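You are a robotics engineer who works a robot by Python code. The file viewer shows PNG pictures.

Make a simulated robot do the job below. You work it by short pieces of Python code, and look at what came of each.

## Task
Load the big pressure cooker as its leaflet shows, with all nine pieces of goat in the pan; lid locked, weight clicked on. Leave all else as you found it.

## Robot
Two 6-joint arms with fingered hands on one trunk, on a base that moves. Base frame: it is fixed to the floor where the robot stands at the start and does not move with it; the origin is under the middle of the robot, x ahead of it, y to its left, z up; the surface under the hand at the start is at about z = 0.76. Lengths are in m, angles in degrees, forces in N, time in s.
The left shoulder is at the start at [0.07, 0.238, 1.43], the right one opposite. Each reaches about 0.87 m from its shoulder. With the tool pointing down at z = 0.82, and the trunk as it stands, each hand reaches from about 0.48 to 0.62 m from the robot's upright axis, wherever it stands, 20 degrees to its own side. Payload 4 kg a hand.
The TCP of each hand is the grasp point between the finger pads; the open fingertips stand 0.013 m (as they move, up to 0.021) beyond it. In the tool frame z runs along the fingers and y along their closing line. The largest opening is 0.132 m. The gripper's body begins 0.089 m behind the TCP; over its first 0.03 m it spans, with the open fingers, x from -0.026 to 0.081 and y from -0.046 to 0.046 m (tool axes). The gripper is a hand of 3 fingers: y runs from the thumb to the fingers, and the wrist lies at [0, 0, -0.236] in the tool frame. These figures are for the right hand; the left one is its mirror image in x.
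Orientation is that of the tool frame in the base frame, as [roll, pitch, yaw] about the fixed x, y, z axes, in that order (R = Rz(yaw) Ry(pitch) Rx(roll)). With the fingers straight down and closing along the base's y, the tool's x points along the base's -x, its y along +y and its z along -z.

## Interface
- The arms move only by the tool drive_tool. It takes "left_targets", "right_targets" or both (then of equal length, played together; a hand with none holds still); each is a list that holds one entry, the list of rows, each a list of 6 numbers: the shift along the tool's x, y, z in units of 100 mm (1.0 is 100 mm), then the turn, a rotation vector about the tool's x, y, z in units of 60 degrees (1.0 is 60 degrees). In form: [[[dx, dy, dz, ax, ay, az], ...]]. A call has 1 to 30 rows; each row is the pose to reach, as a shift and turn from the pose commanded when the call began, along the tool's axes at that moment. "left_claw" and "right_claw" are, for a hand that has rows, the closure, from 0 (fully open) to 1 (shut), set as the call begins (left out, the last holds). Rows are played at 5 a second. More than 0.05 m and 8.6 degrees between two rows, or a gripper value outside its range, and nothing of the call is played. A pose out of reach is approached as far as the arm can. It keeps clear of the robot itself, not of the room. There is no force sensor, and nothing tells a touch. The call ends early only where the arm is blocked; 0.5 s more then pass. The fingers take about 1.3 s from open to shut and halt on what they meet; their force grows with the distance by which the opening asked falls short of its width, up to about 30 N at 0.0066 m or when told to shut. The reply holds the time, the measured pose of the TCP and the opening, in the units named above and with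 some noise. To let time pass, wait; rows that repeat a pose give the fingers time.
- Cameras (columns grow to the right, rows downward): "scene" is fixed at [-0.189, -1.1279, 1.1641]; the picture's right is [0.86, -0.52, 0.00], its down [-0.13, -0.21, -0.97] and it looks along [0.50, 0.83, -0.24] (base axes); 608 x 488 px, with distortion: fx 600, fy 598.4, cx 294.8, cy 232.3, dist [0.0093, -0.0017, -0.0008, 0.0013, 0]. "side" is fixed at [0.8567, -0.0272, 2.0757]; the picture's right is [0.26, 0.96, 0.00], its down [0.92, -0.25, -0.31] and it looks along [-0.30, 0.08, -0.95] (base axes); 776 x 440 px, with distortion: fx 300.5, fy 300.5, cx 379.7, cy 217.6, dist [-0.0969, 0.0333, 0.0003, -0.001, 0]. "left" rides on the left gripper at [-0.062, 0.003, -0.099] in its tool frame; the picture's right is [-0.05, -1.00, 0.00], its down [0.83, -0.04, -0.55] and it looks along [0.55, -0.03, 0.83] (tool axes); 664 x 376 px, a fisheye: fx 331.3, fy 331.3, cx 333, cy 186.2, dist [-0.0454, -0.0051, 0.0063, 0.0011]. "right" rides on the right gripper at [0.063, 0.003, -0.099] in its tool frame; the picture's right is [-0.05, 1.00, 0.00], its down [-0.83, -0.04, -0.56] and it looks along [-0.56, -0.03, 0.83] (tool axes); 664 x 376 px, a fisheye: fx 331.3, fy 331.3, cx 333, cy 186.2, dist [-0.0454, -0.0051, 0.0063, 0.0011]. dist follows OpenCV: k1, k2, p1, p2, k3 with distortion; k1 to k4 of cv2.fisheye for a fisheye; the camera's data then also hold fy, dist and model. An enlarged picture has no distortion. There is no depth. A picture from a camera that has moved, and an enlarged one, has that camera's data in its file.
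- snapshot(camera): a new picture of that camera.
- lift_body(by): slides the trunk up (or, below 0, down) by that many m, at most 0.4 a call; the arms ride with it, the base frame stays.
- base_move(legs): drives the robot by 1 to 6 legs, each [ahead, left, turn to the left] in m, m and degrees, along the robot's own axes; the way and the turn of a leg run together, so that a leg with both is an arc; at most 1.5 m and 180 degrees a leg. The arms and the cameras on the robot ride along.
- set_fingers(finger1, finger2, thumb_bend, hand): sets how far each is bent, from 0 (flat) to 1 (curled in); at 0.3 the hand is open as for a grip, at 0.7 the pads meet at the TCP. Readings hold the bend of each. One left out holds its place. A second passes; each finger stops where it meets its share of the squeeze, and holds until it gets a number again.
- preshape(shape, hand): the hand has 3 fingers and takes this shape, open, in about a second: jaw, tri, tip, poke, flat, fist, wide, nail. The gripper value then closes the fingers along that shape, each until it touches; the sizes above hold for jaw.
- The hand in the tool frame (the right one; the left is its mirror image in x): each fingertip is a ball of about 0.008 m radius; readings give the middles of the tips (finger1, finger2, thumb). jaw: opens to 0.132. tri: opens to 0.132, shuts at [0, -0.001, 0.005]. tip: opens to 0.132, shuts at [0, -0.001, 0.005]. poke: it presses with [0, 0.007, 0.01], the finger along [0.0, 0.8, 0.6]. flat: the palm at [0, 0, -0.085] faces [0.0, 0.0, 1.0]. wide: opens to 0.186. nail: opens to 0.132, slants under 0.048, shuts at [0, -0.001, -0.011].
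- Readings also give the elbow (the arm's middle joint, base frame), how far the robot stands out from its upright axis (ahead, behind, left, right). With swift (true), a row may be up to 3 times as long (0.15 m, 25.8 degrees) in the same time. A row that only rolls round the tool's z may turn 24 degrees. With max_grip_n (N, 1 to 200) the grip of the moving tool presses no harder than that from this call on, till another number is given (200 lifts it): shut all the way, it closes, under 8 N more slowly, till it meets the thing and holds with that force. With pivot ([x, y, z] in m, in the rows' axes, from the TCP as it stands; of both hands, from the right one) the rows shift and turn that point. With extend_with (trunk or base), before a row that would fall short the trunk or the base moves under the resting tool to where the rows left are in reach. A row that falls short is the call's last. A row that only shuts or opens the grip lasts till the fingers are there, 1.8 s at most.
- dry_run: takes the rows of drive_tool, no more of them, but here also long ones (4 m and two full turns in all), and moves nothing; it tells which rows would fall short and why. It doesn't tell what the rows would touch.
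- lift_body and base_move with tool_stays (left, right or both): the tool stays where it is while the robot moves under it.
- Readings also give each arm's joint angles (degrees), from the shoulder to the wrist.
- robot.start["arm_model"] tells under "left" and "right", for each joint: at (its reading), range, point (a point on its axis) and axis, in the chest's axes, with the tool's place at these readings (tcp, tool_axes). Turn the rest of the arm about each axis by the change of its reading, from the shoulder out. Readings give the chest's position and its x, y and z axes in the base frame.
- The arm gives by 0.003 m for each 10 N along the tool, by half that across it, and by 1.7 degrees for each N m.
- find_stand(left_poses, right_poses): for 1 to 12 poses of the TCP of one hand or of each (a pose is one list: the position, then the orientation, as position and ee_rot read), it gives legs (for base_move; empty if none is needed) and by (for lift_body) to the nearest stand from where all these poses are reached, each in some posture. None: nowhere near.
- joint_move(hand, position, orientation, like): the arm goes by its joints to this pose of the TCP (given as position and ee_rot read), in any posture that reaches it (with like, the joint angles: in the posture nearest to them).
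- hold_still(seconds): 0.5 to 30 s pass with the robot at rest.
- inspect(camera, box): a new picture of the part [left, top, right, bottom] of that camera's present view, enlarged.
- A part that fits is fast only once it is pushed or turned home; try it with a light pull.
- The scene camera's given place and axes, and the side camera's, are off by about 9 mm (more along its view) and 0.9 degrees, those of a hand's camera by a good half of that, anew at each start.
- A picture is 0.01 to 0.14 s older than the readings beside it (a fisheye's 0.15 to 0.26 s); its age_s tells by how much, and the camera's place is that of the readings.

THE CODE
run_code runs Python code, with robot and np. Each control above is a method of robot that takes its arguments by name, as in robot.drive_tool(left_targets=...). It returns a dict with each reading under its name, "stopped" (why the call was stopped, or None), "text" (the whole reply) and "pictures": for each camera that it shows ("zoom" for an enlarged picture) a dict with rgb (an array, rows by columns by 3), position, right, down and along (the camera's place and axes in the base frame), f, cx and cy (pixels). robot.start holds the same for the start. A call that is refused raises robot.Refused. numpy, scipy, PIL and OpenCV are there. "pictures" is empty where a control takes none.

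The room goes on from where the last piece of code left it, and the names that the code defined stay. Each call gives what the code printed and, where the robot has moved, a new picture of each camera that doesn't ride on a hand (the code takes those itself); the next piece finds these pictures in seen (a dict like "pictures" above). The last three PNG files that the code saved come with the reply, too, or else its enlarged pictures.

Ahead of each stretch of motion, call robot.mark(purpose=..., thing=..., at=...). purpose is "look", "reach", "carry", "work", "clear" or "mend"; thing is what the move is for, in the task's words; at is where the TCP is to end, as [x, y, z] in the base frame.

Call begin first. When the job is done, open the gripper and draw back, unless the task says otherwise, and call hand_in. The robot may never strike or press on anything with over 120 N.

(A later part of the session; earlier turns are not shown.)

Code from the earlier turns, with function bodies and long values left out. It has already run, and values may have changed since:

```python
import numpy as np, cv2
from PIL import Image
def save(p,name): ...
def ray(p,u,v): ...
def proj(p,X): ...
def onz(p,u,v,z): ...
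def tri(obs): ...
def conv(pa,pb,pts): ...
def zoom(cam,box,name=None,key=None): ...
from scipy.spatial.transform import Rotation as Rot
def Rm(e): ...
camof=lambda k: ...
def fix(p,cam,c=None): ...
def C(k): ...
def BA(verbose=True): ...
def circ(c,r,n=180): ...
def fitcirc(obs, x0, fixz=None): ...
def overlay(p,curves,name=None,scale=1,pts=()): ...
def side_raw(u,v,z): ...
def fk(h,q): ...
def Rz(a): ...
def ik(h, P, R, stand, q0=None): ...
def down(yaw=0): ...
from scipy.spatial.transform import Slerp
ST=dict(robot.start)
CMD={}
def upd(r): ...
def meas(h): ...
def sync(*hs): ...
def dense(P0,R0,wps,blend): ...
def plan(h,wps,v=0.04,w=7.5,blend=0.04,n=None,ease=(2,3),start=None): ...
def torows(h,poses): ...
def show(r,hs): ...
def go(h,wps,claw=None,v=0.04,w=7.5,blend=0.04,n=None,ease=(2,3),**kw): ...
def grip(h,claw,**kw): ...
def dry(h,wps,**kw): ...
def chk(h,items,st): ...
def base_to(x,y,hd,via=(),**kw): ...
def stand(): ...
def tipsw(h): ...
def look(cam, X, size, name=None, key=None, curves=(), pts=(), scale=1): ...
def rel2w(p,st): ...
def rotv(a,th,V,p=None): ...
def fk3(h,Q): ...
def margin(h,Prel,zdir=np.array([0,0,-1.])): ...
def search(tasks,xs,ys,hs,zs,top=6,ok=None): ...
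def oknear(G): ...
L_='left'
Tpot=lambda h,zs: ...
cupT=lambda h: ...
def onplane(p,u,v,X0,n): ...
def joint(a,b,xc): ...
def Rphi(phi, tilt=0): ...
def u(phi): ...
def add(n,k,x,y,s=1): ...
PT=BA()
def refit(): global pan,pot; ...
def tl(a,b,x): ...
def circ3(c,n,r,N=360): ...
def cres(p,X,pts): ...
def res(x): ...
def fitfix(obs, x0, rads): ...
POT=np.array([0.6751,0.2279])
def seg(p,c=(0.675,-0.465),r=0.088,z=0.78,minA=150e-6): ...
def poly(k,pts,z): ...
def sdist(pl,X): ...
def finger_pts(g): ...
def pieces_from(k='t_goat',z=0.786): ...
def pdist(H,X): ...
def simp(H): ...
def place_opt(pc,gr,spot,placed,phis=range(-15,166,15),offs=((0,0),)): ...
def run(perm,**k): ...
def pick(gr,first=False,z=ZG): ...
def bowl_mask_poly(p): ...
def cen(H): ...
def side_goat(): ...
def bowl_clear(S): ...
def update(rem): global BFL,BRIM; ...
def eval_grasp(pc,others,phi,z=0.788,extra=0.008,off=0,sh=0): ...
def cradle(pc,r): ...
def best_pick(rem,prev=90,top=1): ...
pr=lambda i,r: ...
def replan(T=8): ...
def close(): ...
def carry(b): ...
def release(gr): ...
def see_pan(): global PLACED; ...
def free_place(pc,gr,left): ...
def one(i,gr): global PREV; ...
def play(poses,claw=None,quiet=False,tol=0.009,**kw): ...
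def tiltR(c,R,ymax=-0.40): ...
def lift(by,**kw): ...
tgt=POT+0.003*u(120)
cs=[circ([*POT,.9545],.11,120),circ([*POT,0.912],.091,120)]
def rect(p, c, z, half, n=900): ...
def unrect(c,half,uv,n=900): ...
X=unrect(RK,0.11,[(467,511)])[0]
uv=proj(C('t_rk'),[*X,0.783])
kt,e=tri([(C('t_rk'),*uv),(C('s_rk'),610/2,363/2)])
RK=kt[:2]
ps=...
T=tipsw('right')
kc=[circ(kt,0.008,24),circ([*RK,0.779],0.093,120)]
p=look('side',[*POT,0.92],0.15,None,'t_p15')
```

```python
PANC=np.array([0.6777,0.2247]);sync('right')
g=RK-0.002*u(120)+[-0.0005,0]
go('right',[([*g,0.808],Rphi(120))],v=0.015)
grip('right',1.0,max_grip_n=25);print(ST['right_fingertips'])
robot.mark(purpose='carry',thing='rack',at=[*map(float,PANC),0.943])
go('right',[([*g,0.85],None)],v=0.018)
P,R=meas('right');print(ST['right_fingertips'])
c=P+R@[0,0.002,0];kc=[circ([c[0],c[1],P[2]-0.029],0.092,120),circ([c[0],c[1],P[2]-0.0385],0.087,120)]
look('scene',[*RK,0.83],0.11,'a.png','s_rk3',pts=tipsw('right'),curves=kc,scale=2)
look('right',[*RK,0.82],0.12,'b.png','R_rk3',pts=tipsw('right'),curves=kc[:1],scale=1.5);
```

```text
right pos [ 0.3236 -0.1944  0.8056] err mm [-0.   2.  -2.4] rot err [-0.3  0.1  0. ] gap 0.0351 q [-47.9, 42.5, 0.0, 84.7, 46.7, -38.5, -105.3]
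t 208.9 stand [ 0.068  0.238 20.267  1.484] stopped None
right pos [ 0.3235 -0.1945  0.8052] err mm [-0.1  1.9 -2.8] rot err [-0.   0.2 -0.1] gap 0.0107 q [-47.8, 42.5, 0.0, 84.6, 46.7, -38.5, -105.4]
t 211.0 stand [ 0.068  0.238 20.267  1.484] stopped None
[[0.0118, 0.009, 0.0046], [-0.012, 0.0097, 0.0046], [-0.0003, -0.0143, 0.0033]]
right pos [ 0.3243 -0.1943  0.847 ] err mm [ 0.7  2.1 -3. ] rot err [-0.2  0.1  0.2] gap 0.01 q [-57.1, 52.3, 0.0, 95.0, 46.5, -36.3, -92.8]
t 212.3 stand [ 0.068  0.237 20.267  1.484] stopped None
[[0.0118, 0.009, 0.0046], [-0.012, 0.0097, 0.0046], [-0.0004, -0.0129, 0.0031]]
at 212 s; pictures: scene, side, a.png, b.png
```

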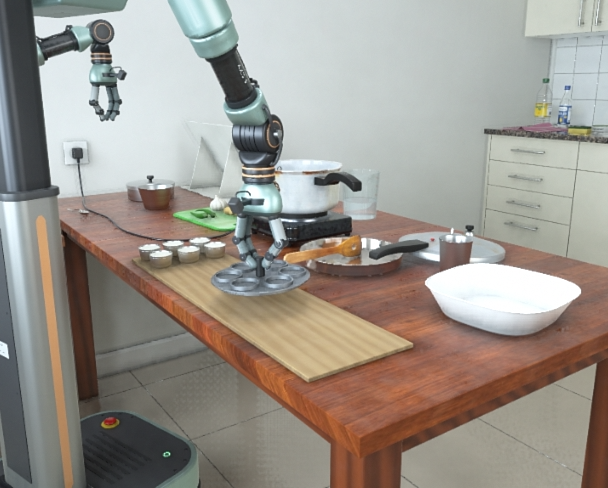

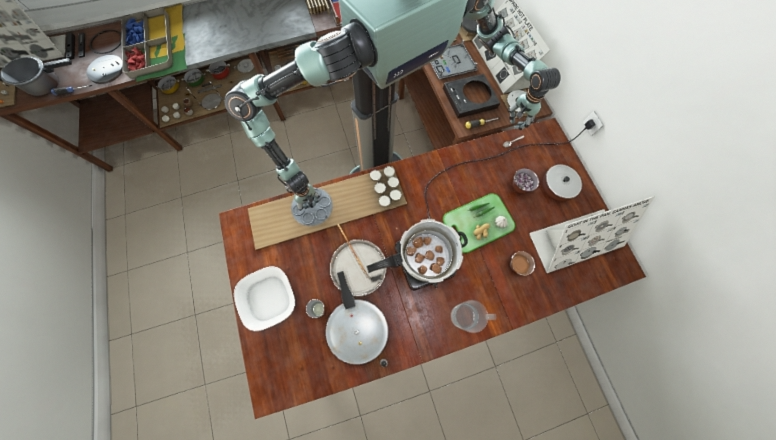

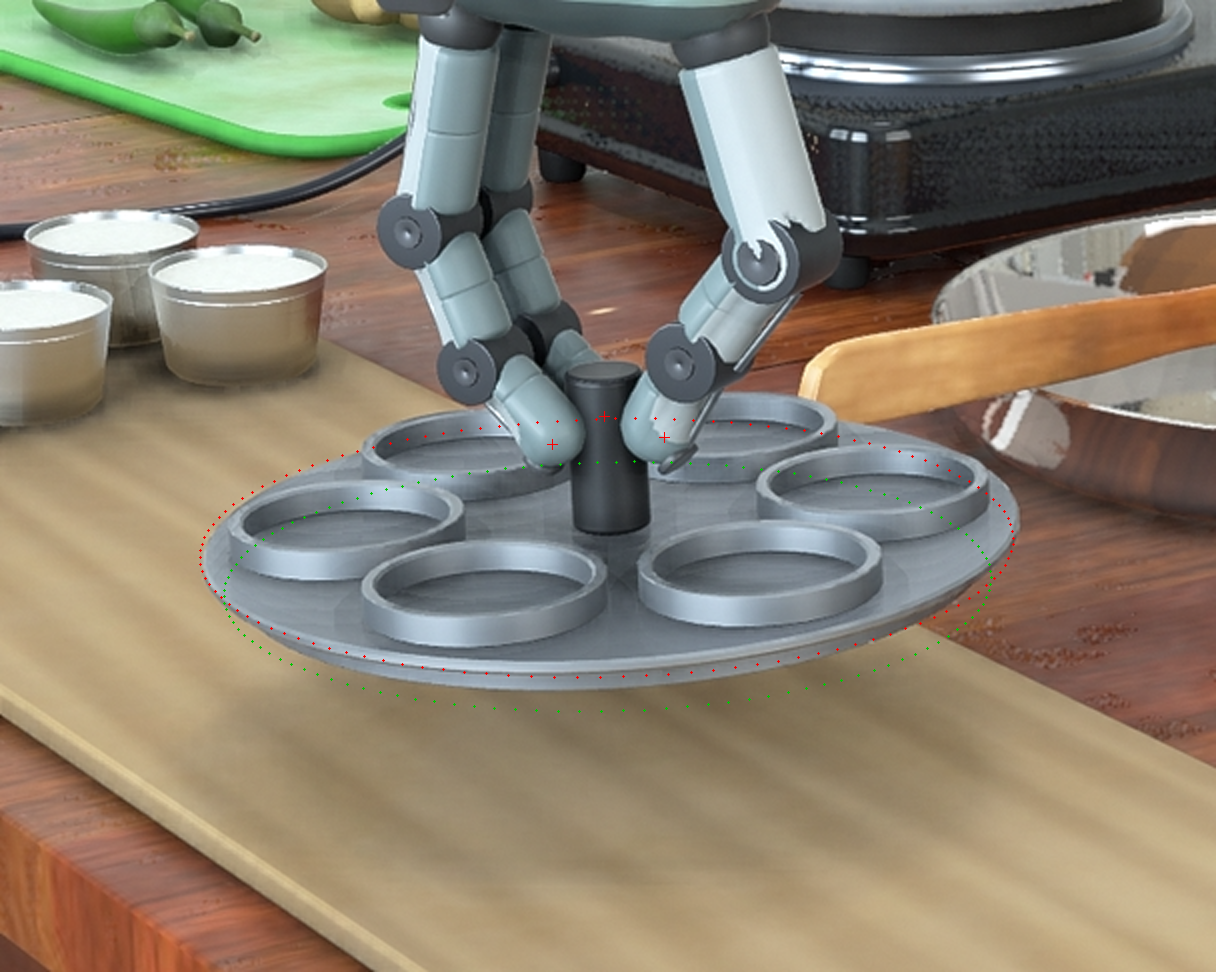

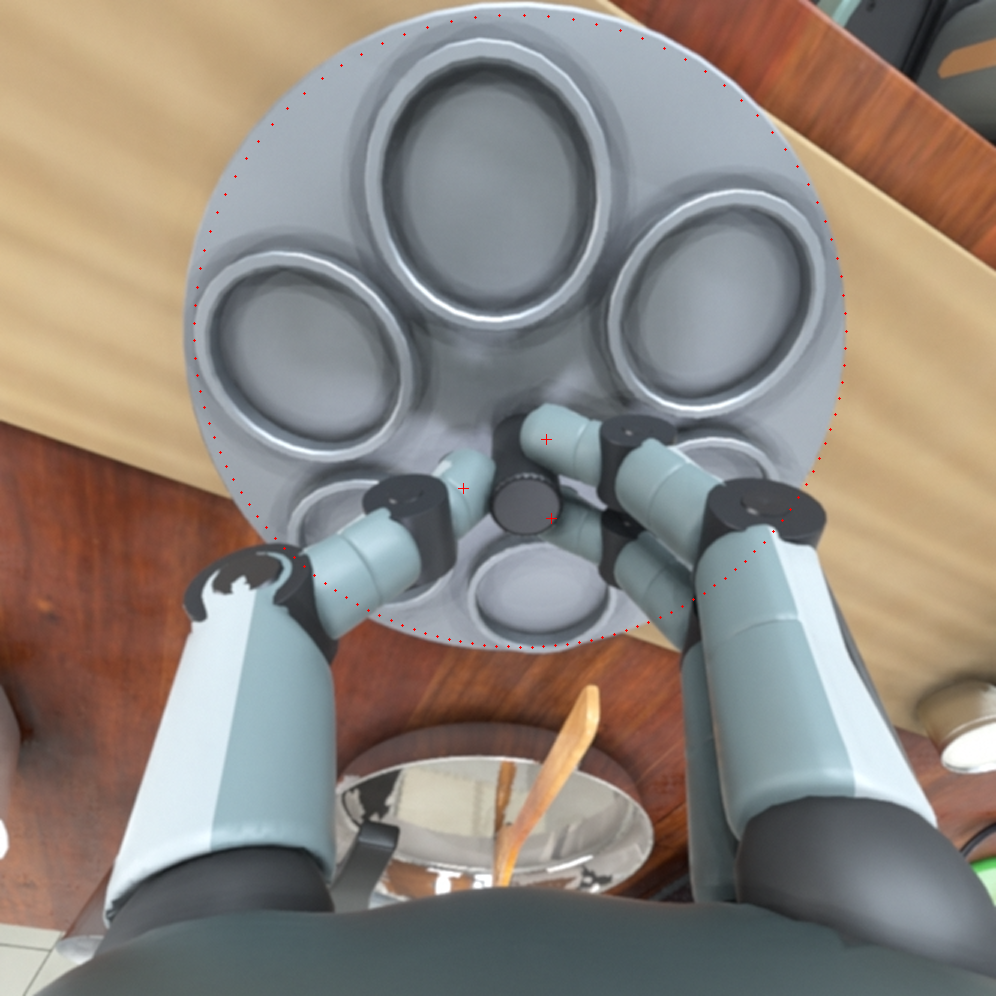

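```python
Rr=Rphi(118,1.3);tg=PANC-0.001*u(118);sync('right')
go('right',[([0.33,-0.185,0.905],None),([0.52,0.02,1.0],Rr),([*tg,1.0],None,0.015),([*tg,0.962],None)],v=0.033,blend=0.05,ease=(3,4))
P,R=meas('right')
cs=[circ([*PANC,P[2]-0.026],.0925,120),circ([*PANC,0.911],.091,120)]
look('right',[*PANC,0.93],0.14,'a.png','R_rk4',curves=cs,scale=1.5)
p=look('side',[*POT,0.93],0.15,None,'t_p16');Image.fromarray(rect(p,PANC,P[2]-0.026,0.13)).save('b.png')
```

```text
right hand would fall short: row 3, 4, 5 (row 3: joint 1 at its end (1 is at the shoulder); short by 0.017 m and 0.0 degrees; another posture of the arm reaches the last pose; with extend_with the robot looks for a place from which the rows are in reach)
right fingertips at the last pose, as now bent (base frame): [[0.663, 0.227, 0.962], [0.684, 0.239, 0.962], [0.684, 0.213, 0.963]]
Traceback (most recent call last):
  File "code75", line 3, in <module>
    go('right',[([0.33,-0.185,0.905],None),([0.52,0.02,1.0],Rr),([*tg,1.0],None,0.015),([*tg,0.962],None)],v=0.033,blend=0.05,ease=(3,4))
    ~~^^^^^^^^^^^^^^^^^^^^^^^^^^^^^^^^^^^^^^^^^^^^^^^^^^^^^^^^^^^^^^^^^^^^^^^^^^^^^^^^^^^^^^^^^^^^^^^^^^^^^^^^^^^^^^^^^^^^^^^^^^^^^^^^^^^
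  File "code15", line 65, in go
    return play({h:plan(h,wps,v,w,blend,n,ease)},{h:claw},**kw)
  File "code59", line 10, in play
    if 'fall short' in t: print(t);raise RuntimeError('dry run')
                                   ^^^^^^^^^^^^^^^^^^^^^^^^^^^^^
RuntimeError: dry run
at 212 s; pictures: scene, side
```

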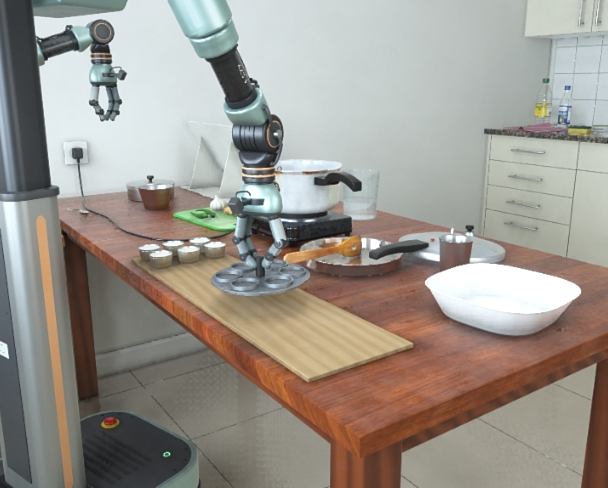

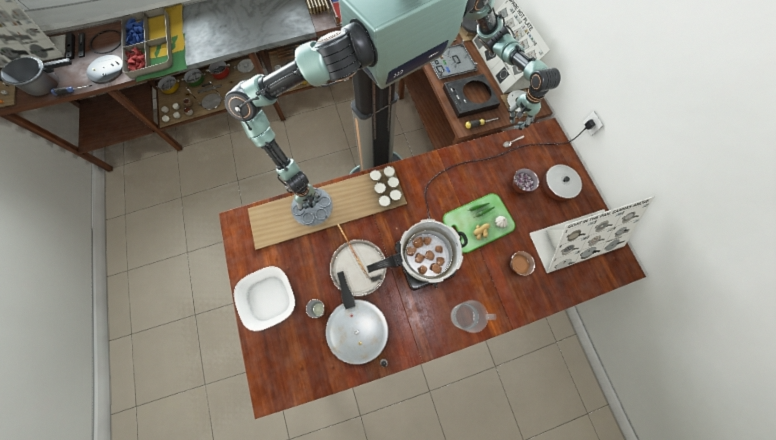

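```python
print('spatula end',tri([(C('t_hands'),319,304),(C('s_pan'),262,43)]))
go('right',[([0.335,-0.15,0.888],None,0.025),([0.52,0.02,1.0],Rr),([*tg,1.0],None,0.015),([*tg,0.962],None)],v=0.033,blend=0.05,ease=(3,4))
P,R=meas('right')
cs=[circ([*PANC,P[2]-0.026],.0925,120),circ([*PANC,0.911],.091,120)]
look('right',[*PANC,0.93],0.14,'a.png','R_rk4',curves=cs,scale=1.5)
p=look('side',[*POT,0.93],0.15,None,'t_p16');Image.fromarray(rect(p,PANC,P[2]-0.026,0.13)).save('b.png')
```

```text
spatula end (array([ 0.438 , -0.0974,  0.821 ]), [0.0005292430117321649, 0.0005292430117323229])
right pos [0.6783 0.2254 0.9671] err mm [0.1 1.6 5.1] rot err [ 0.1 -0.3 -0.1] gap 0.0099 q [28.6, -0.9, 0.0, 64.4, 0.7, -92.8, -97.1]
t 217.2 stand [ 0.07   0.24  20.272  1.483] stopped None
at 217 s; pictures: scene, side, a.png, b.png
```

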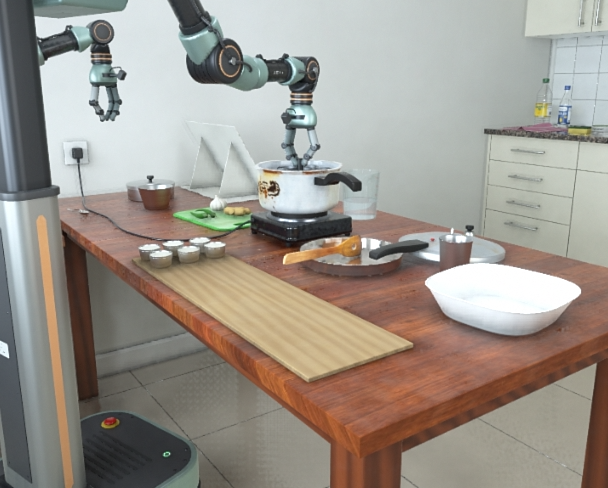

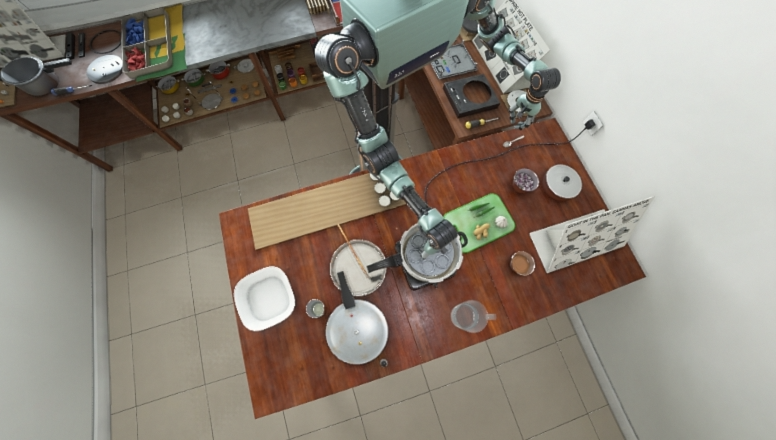

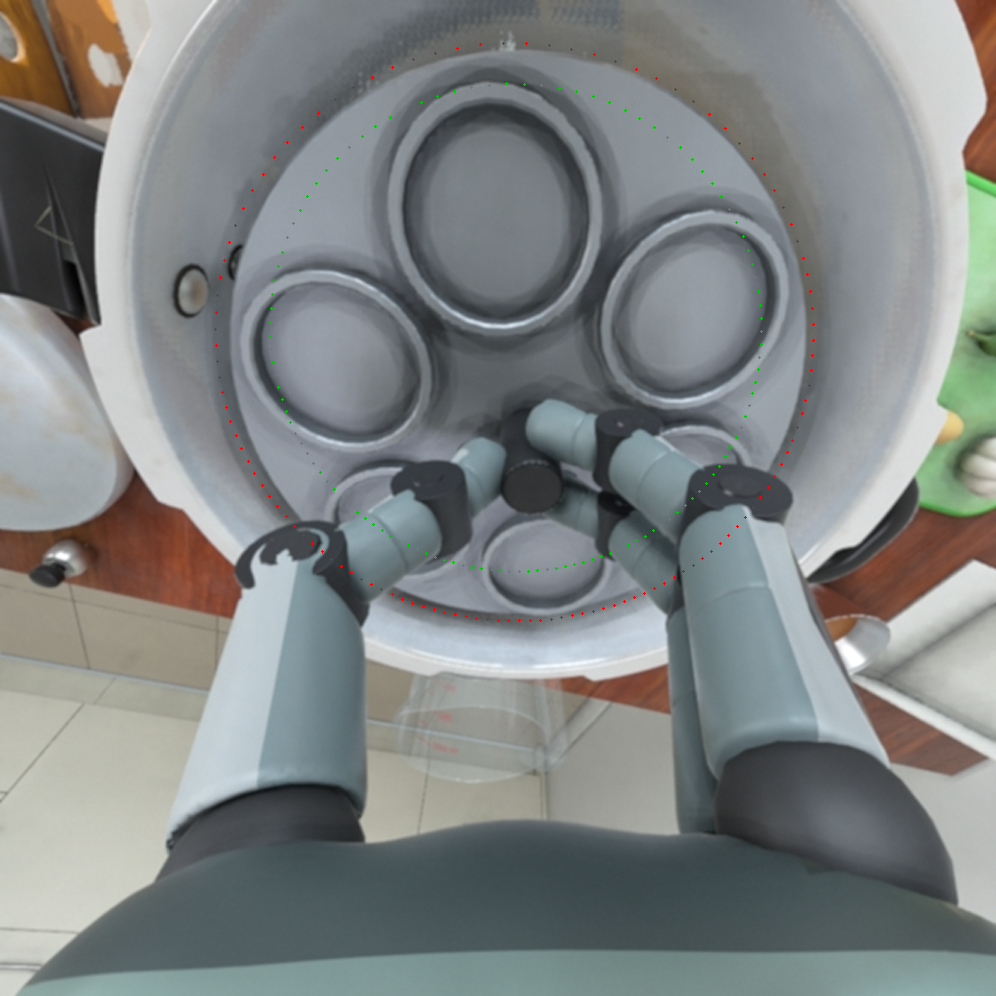

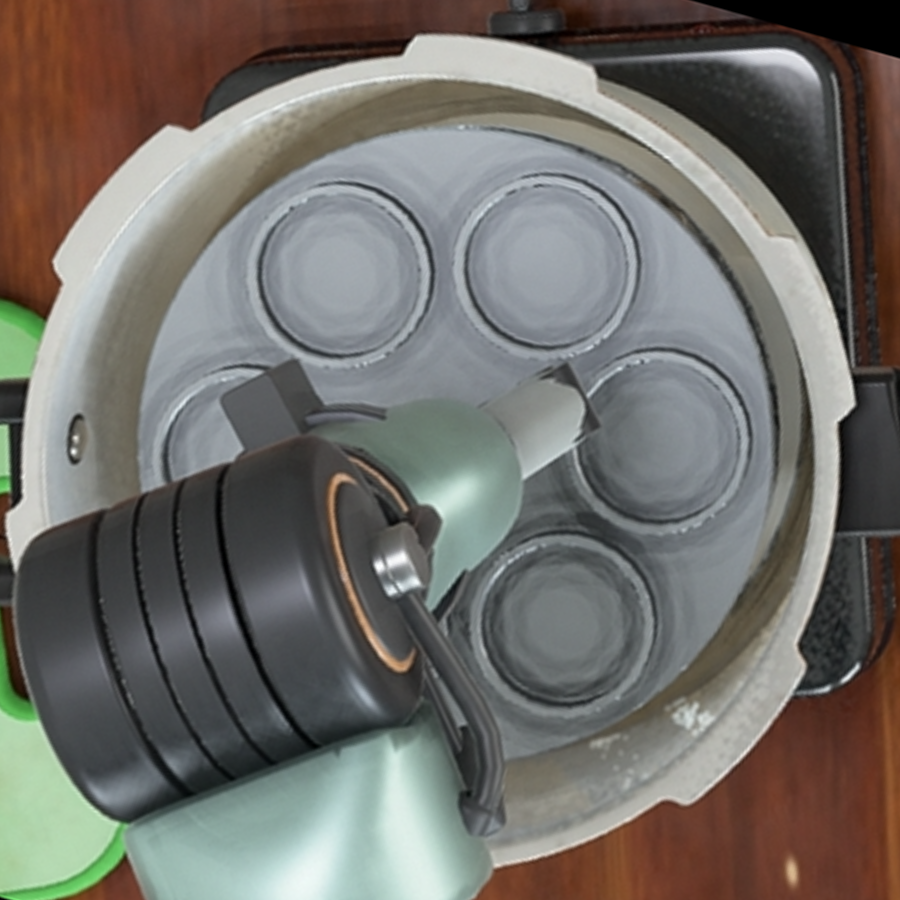

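```python
sync('right');P0=CMD['right'][0]
go('right',[([P0[0]-0.0006,P0[1],0.939],None)],v=0.008,ease=(1,3))
P,R=meas('right')
cs=[circ([*PANC,0.913],.0925,120)]
look('right',[*PANC,0.92],0.14,'a.png','R_rk5',curves=cs,scale=1.5)
p=look('side',[*POT,0.93],0.15,None,'t_p17');Image.fromarray(rect(p,PANC,0.913,0.13)).save('b.png')
```

```text
right pos [0.6786 0.225  0.9421] err mm [ 0.9 -0.4  3.1] rot err [ 0.3 -0.1  0. ] gap 0.01 q [29.3, -0.7, 0.0, 59.0, 0.9, -87.9, -97.3]
t 218.8 stand [ 0.068  0.238 20.267  1.484] stopped None
at 219 s; pictures: scene, side, a.png, b.png
```

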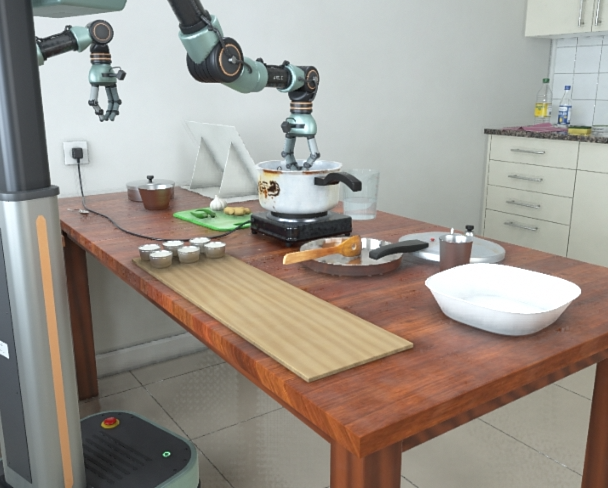

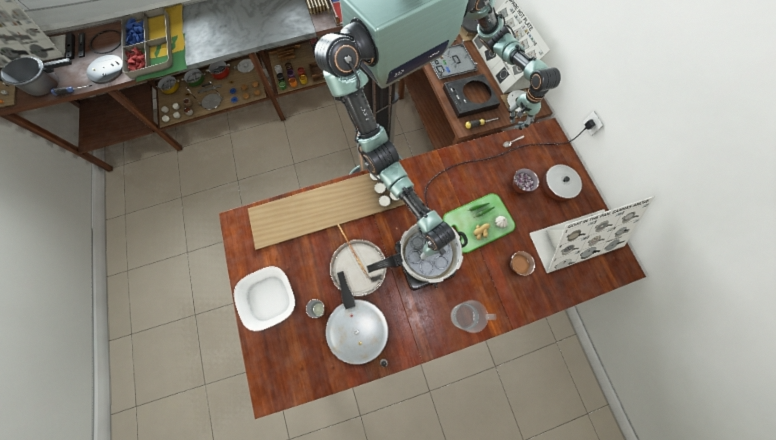

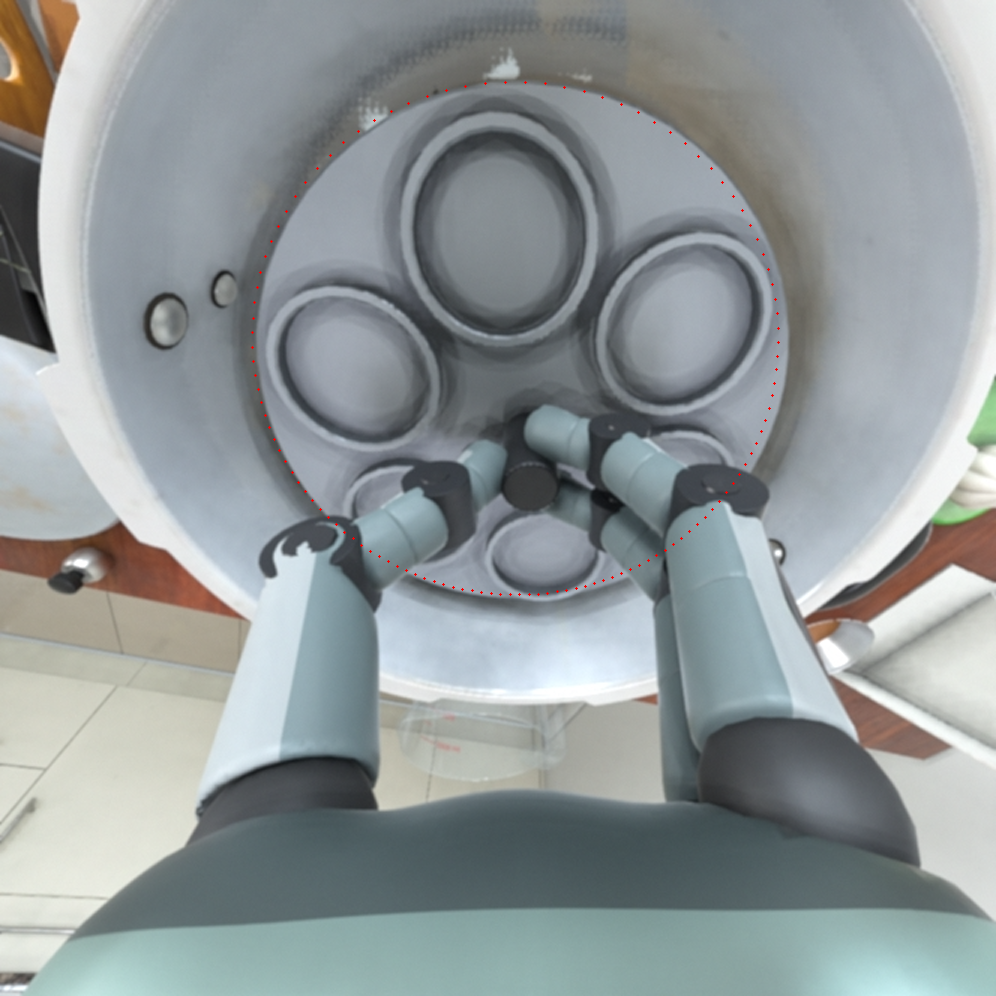

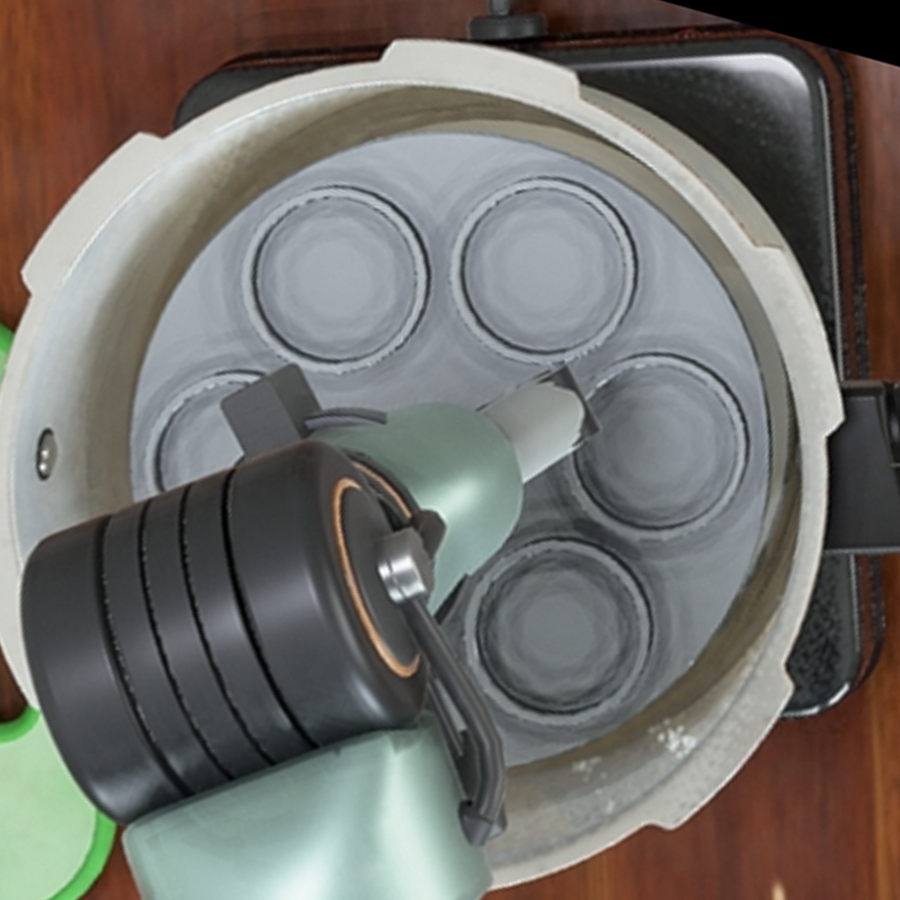

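```python
robot.mark(purpose='clear',thing='rack',at=[0.55,0.10,1.02])
grip('right',1-0.04/0.186);sync('right')
look('right',[*PANC,0.92],0.14,'c.png','R_rk6',curves=cs,scale=1.5)
go('right',[([*PANC,1.02],None,0.03),([0.53,0.10,1.02],Rphi(115))],claw=1-0.06/0.186)
p=look('side',[*POT,0.93],0.15,None,'t_p18');Image.fromarray(rect(p,PANC,0.922,0.13)).save('b.png')
look('scene',[*PANC,0.95],0.04,'a.png','s_rk6',curves=[circ([*PANC,0.9516],.008,24)],scale=1.5);
```

```text
right pos [0.6769 0.2236 0.9391] err mm [-0.8 -1.8  0.1] rot err [-0.   0.1  0. ] gap 0.0405 q [28.9, -0.7, 0.0, 59.0, 0.9, -87.6, -97.3]
t 220.7 stand [ 0.07   0.239 20.267  1.484] stopped None
right pos [0.53   0.0999 1.0186] err mm [ 0.  -0.1 -1.4] rot err [ 0.1 -0.   0.2] gap 0.0601 q [-3.6, 14.3, 0.0, 115.0, 15.4, -110.4, -88.4]
t 223.0 stand [ 0.068  0.24  20.267  1.483] stopped None
at 223 s; pictures: scene, side, c.png, b.png, a.png
```

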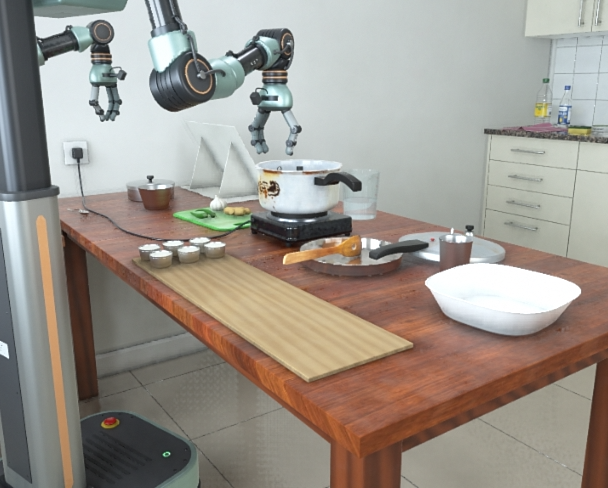

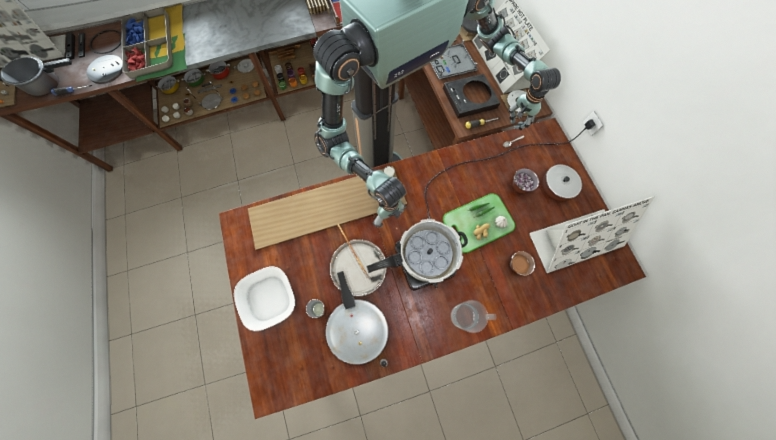

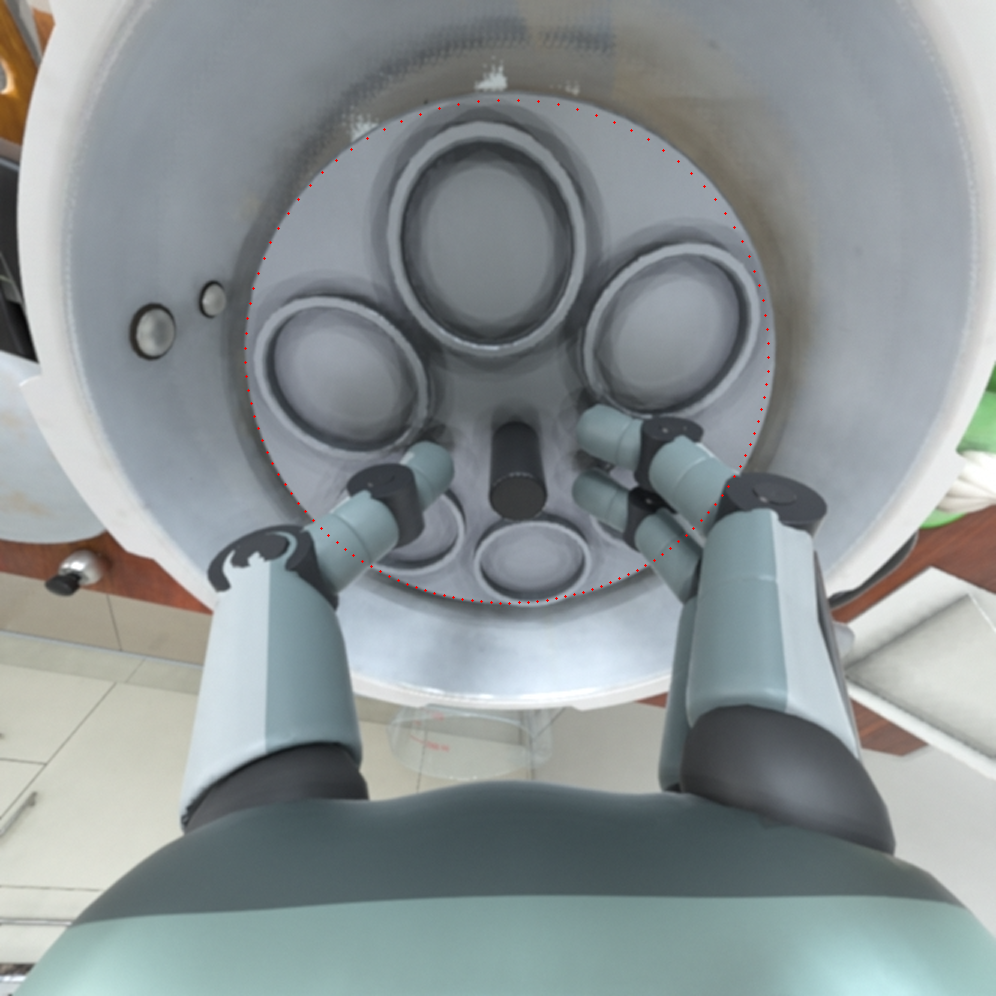

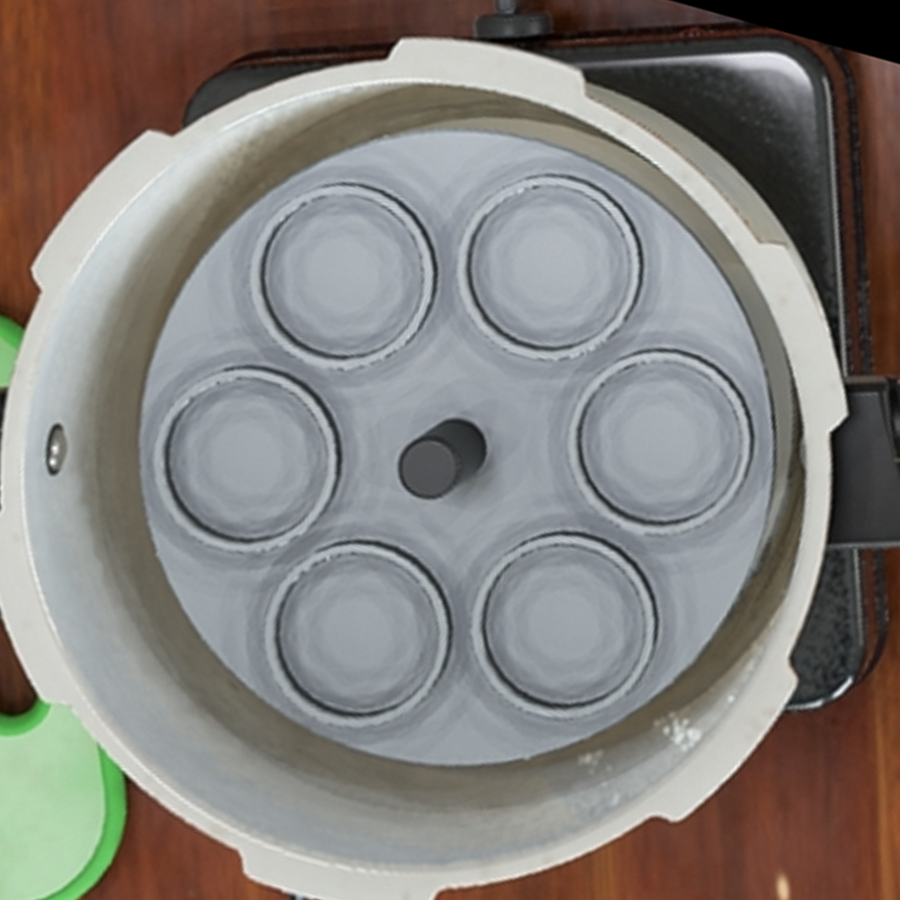

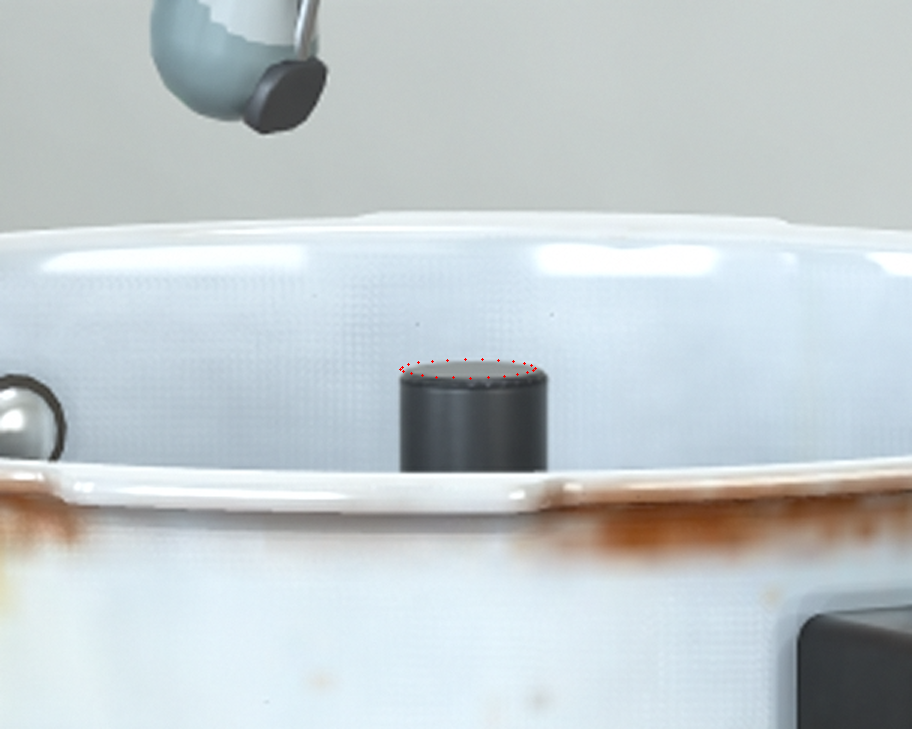

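```python
RINGS=unrect(PANC,0.13,[(342,275),(549,267),(660,441),(563,626),(356,634),(246,459)]);RC=RINGS.mean(0)
AZ=np.degrees(np.arctan2(*(RINGS-RC).T[::-1]));print(RC,AZ,np.linalg.norm(RINGS-RC,axis=1))
p=look('side',[0.31,0.16,0.79],0.11,None,'t_c1');Image.fromarray(rect(p,[0.31,0.16],0.7987,0.11)).save('a.png')
look('scene',[*PT['cF'][:2],0.785],0.03,'b.png','s_cF',curves=[circ(PT['cF'],0.026,40),circ([*PT['cF'][:2],0.770],0.021,40)],scale=1.5)
CUPS={k:PT['c'+k][:2].copy() for k in 'ABCDEF'}
def fingersS(g,c,z,phi,tilt):
    F=finger_pts(g);R=Rphi(phi,tilt);S=F[:,:3]@R.T;S=S-(R@[0,0,0.005])+[*c,z];return np.c_[S,F[:,3]]
def cup_clear(S,c,z0):
    rr=np.linalg.norm(S[:,:2]-c,axis=1);zz=np.clip(S[:,2],z0,z0+0.029);r=0.021+(zz-z0)/0.029*0.005
    return (np.hypot(np.maximum(rr-r,0),S[:,2]-zz)-S[:,3]).min()
def pot_clear(S):
    rr=np.linalg.norm(S[:,:2]-POT,axis=1);dz=np.maximum(S[:,2]-0.9545,0)
    return (np.where(dz>0,np.hypot(np.maximum(0.11-rr,0),dz),0.11-rr)-S[:,3]).min()
def knob_clear(S): return (np.hypot(np.maximum(np.linalg.norm(S[:,:2]-RC,axis=1)-0.0085,0),np.maximum(S[:,2]-0.9515,0))-S[:,3]).min()
def place_clear(i,done,phi,tilt=0,g=0.053):
    S=fingersS(g,RINGS[i]+0.0012*-u(phi),0.934,phi,tilt)
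    return min([pot_clear(S),knob_clear(S)]+[cup_clear(S,RINGS[j],0.915) for j in done])
PHS=np.arange(-150,166,5)
for done in [[],[1],[5],[1,5]]:
  for i in ([0] if done else range(6)):
    v=[place_clear(i,done,f) for f in PHS];print(i,done,PHS[np.argmax(v)],round(max(v),4))
for i in range(6):
  for tl_ in(0,-8,8):
    v=[place_clear(i,[(i+1)%6,(i-1)%6],f,tl_) for f in PHS];print('both',i,tl_,PHS[np.argmax(v)],round(max(v),4))
```

```text
[0.6775 0.2238] [  32.2592  -27.7199  -87.4225 -147.8677  152.2415   92.4013] [0.0599 0.0598 0.06   0.0599 0.06   0.0598]
0 [] -65 0.0182
1 [] 65 0.0161
2 [] 10 0.0159
3 [] -50 0.0182
4 [] 60 0.0224
5 [] -5 0.0226
0 [1] 140 0.0099
0 [5] -80 0.0123
0 [1, 5] 60 -0.0036
both 0 0 60 -0.0036
both 0 -8 -145 -0.0028
both 0 8 55 0.0001
both 1 0 10 -0.0065
both 1 -8 160 -0.005
both 1 8 -5 -0.0029
both 2 0 -125 -0.0067
both 2 -8 85 -0.0051
both 2 8 -110 -0.0031
both 3 0 -115 -0.0046
both 3 -8 30 -0.0032
both 3 8 -130 -0.0006
both 4 0 130 -0.0005
both 4 -8 -30 -0.0018
both 4 8 130 0.0008
both 5 0 115 -0.0001
both 5 -8 -90 -0.0019
both 5 8 70 0.0007
at 223 s; pictures: a.png, b.png
```

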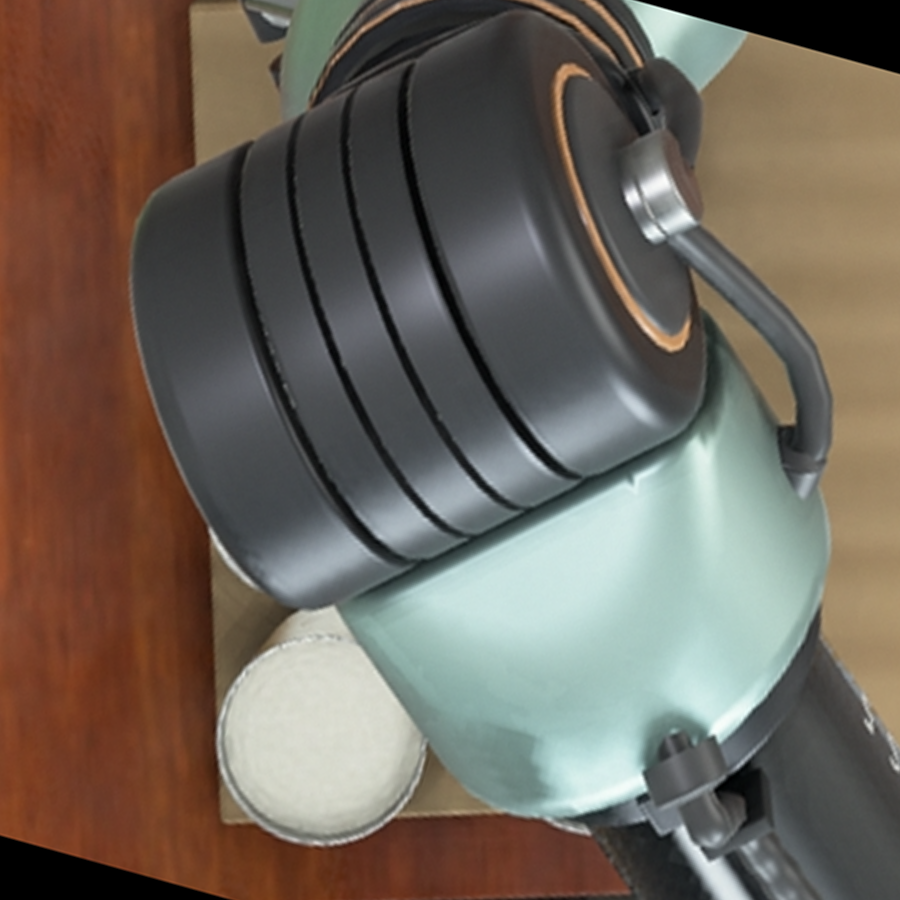

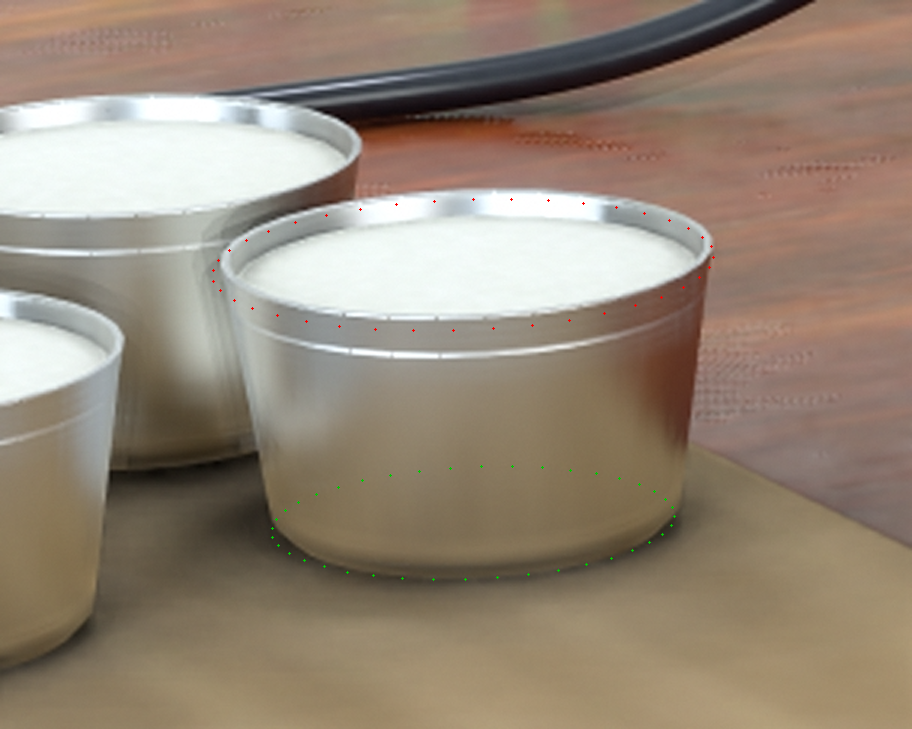

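```python
cupT2=[(L_,[*CUPS[k],z]) for k in 'ABEF' for z in(.794,.85)]+[(L_,[*r,z]) for r in RINGS for z in(.938,.995)]+[(L_,[.51,.2,.995])]
G,M=search(cupT2,np.arange(0.08,0.2,0.02),np.arange(-0.2,-0.04,0.02),[-10,-5,0,5],[1.484],ok=oknear,top=5)
def pick_clear(k,left,phi,g=0.055):
    S=fingersS(g,CUPS[k]-0.0012*u(phi),0.789,phi,0)
    return min([0.02]+[cup_clear(S,CUPS[j],0.7695) for j in left if j!=k])
RORD=[2,1,3,0,4,5];PHS=np.arange(-130,146,5)
for n,i in enumerate(RORD):
    v=np.array([place_clear(i,RORD[:n],f) for f in PHS]);print('ring',i,[(int(f),round(x*1000)) for f,x in zip(PHS,v) if x>max(v.max()-0.006,-0.002) and f%10==0])
for k in 'ABCDEF':
    v=np.array([pick_clear(k,'ABCDEF',f) for f in PHS]);print(k,[(int(f),round(x*1000)) for f,x in zip(PHS,v) if x>0.002])
```

```text
[ 0.18  -0.16   5.     1.484] 10.9
[ 0.16  -0.14   0.     1.484] 10.7
[ 0.18  -0.14   5.     1.484] 10.6
[ 0.16  -0.16   0.     1.484] 10.3
[ 0.16  -0.12   0.     1.484] 10.0
ring 2 [(0, 10), (10, 16), (20, 10)]
ring 1 [(70, 2), (80, 8), (90, 3)]
ring 3 [(100, 7), (110, 6)]
ring 0 [(140, 10)]
ring 4 [(30, 8), (40, 12), (50, 6)]
ring 5 [(70, 0), (110, 0), (120, -1)]
A [(60, 4), (125, 5), (130, 8), (135, 10), (140, 6), (145, 3)]
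B [(-130, 9), (-125, 8), (-120, 4), (-55, 5), (-50, 7), (-45, 4), (140, 4), (145, 8)]
C [(45, 5), (50, 9), (55, 9), (60, 10), (65, 6), (70, 3)]
D [(-120, 2), (-115, 4), (-110, 3), (-50, 4), (-45, 4), (50, 4), (55, 3)]
E [(-130, 2), (30, 5), (35, 3), (60, 2), (65, 3)]
F [(-130, 4), (-125, 8), (-120, 7), (-115, 3), (-35, 5), (-30, 4), (35, 4), (40, 8), (45, 6), (50, 2)]
at 223 s; pictures: none, as the robot has not moved
```

```python
robot.mark(purpose='reach',thing='sanna cup',at=[*map(float,CUPS['F']),0.794])
r=base_to(0.16,-0.135,0)
LEFT=list('FEDCBA');ZT=0.7895
def cup_hover(k,phi,tilt=0,frompot=False):
    R=Rphi(phi,tilt);c=np.array([*(CUPS[k]-0.0012*u(phi)),ZT])-R@[0,0,0.005]
    robot.mark(purpose='reach',thing='sanna cup',at=list(map(float,c)));sync('left');P0,R0=CMD['left'];w=[]
    if frompot: w+=[([P0[0],P0[1],0.995],None,0.02),([0.52,0.19,0.99],Slerp([0,1],Rot.from_matrix([R0,R]))(0.5).as_matrix(),0.06)]
    w+=[(c+[0,0,0.075],R,0.035),(c+[0,0,0.028],None)]
    ps=plan('left',w,ease=(2,3))
    if frompot:
        n=next(i for i,(P,_) in enumerate(ps) if P[2]>0.968)+1
    play({'left':ps},{'left':None if frompot else 1-0.056/0.132})
    return c,R
c,R=cup_hover('F',40)
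T=tipsw('left')
look('left',[*CUPS['F'],0.80],0.08,'a.png','L_c',pts=T,curves=[circ([*CUPS[k],0.7995],0.0255,40) for k in LEFT],scale=1.5)
look('scene',[*CUPS['F'],0.81],0.06,'b.png',None,pts=T,curves=[circ([*CUPS['F'],0.7995],0.0255,40)],scale=1.5);
```

```text
[[0.024354605571584004, -0.387084502746694, -20.26702050623255]]
left pos [0.5366 0.2145 1.0737] err mm [0. 0. 0.] rot err [0. 0. 0.] gap 0.0095 q [-5.0, 39.0, 0.0, 120.5, 41.3, -108.5, 29.7]
right pos [ 0.5399 -0.43    1.0207] err mm [0. 0. 0.] rot err [0. 0. 0.] gap 0.0601 q [-3.5, 14.2, 0.0, 115.0, 15.4, -110.5, -88.4]
t 225.7 stand [ 0.158 -0.133 -0.688  1.483] stopped None
left pos [0.3755 0.1272 0.8223] err mm [-1.8 -0.5 -0.2] rot err [ 0.2 -0.1 -0.2] gap 0.0561 q [-31.4, 6.0, 0.0, 101.2, 5.2, -69.5, 41.9]
t 229.0 stand [ 0.158 -0.139 -0.688  1.483] stopped None
at 229 s; pictures: scene, side, a.png, b.png
```

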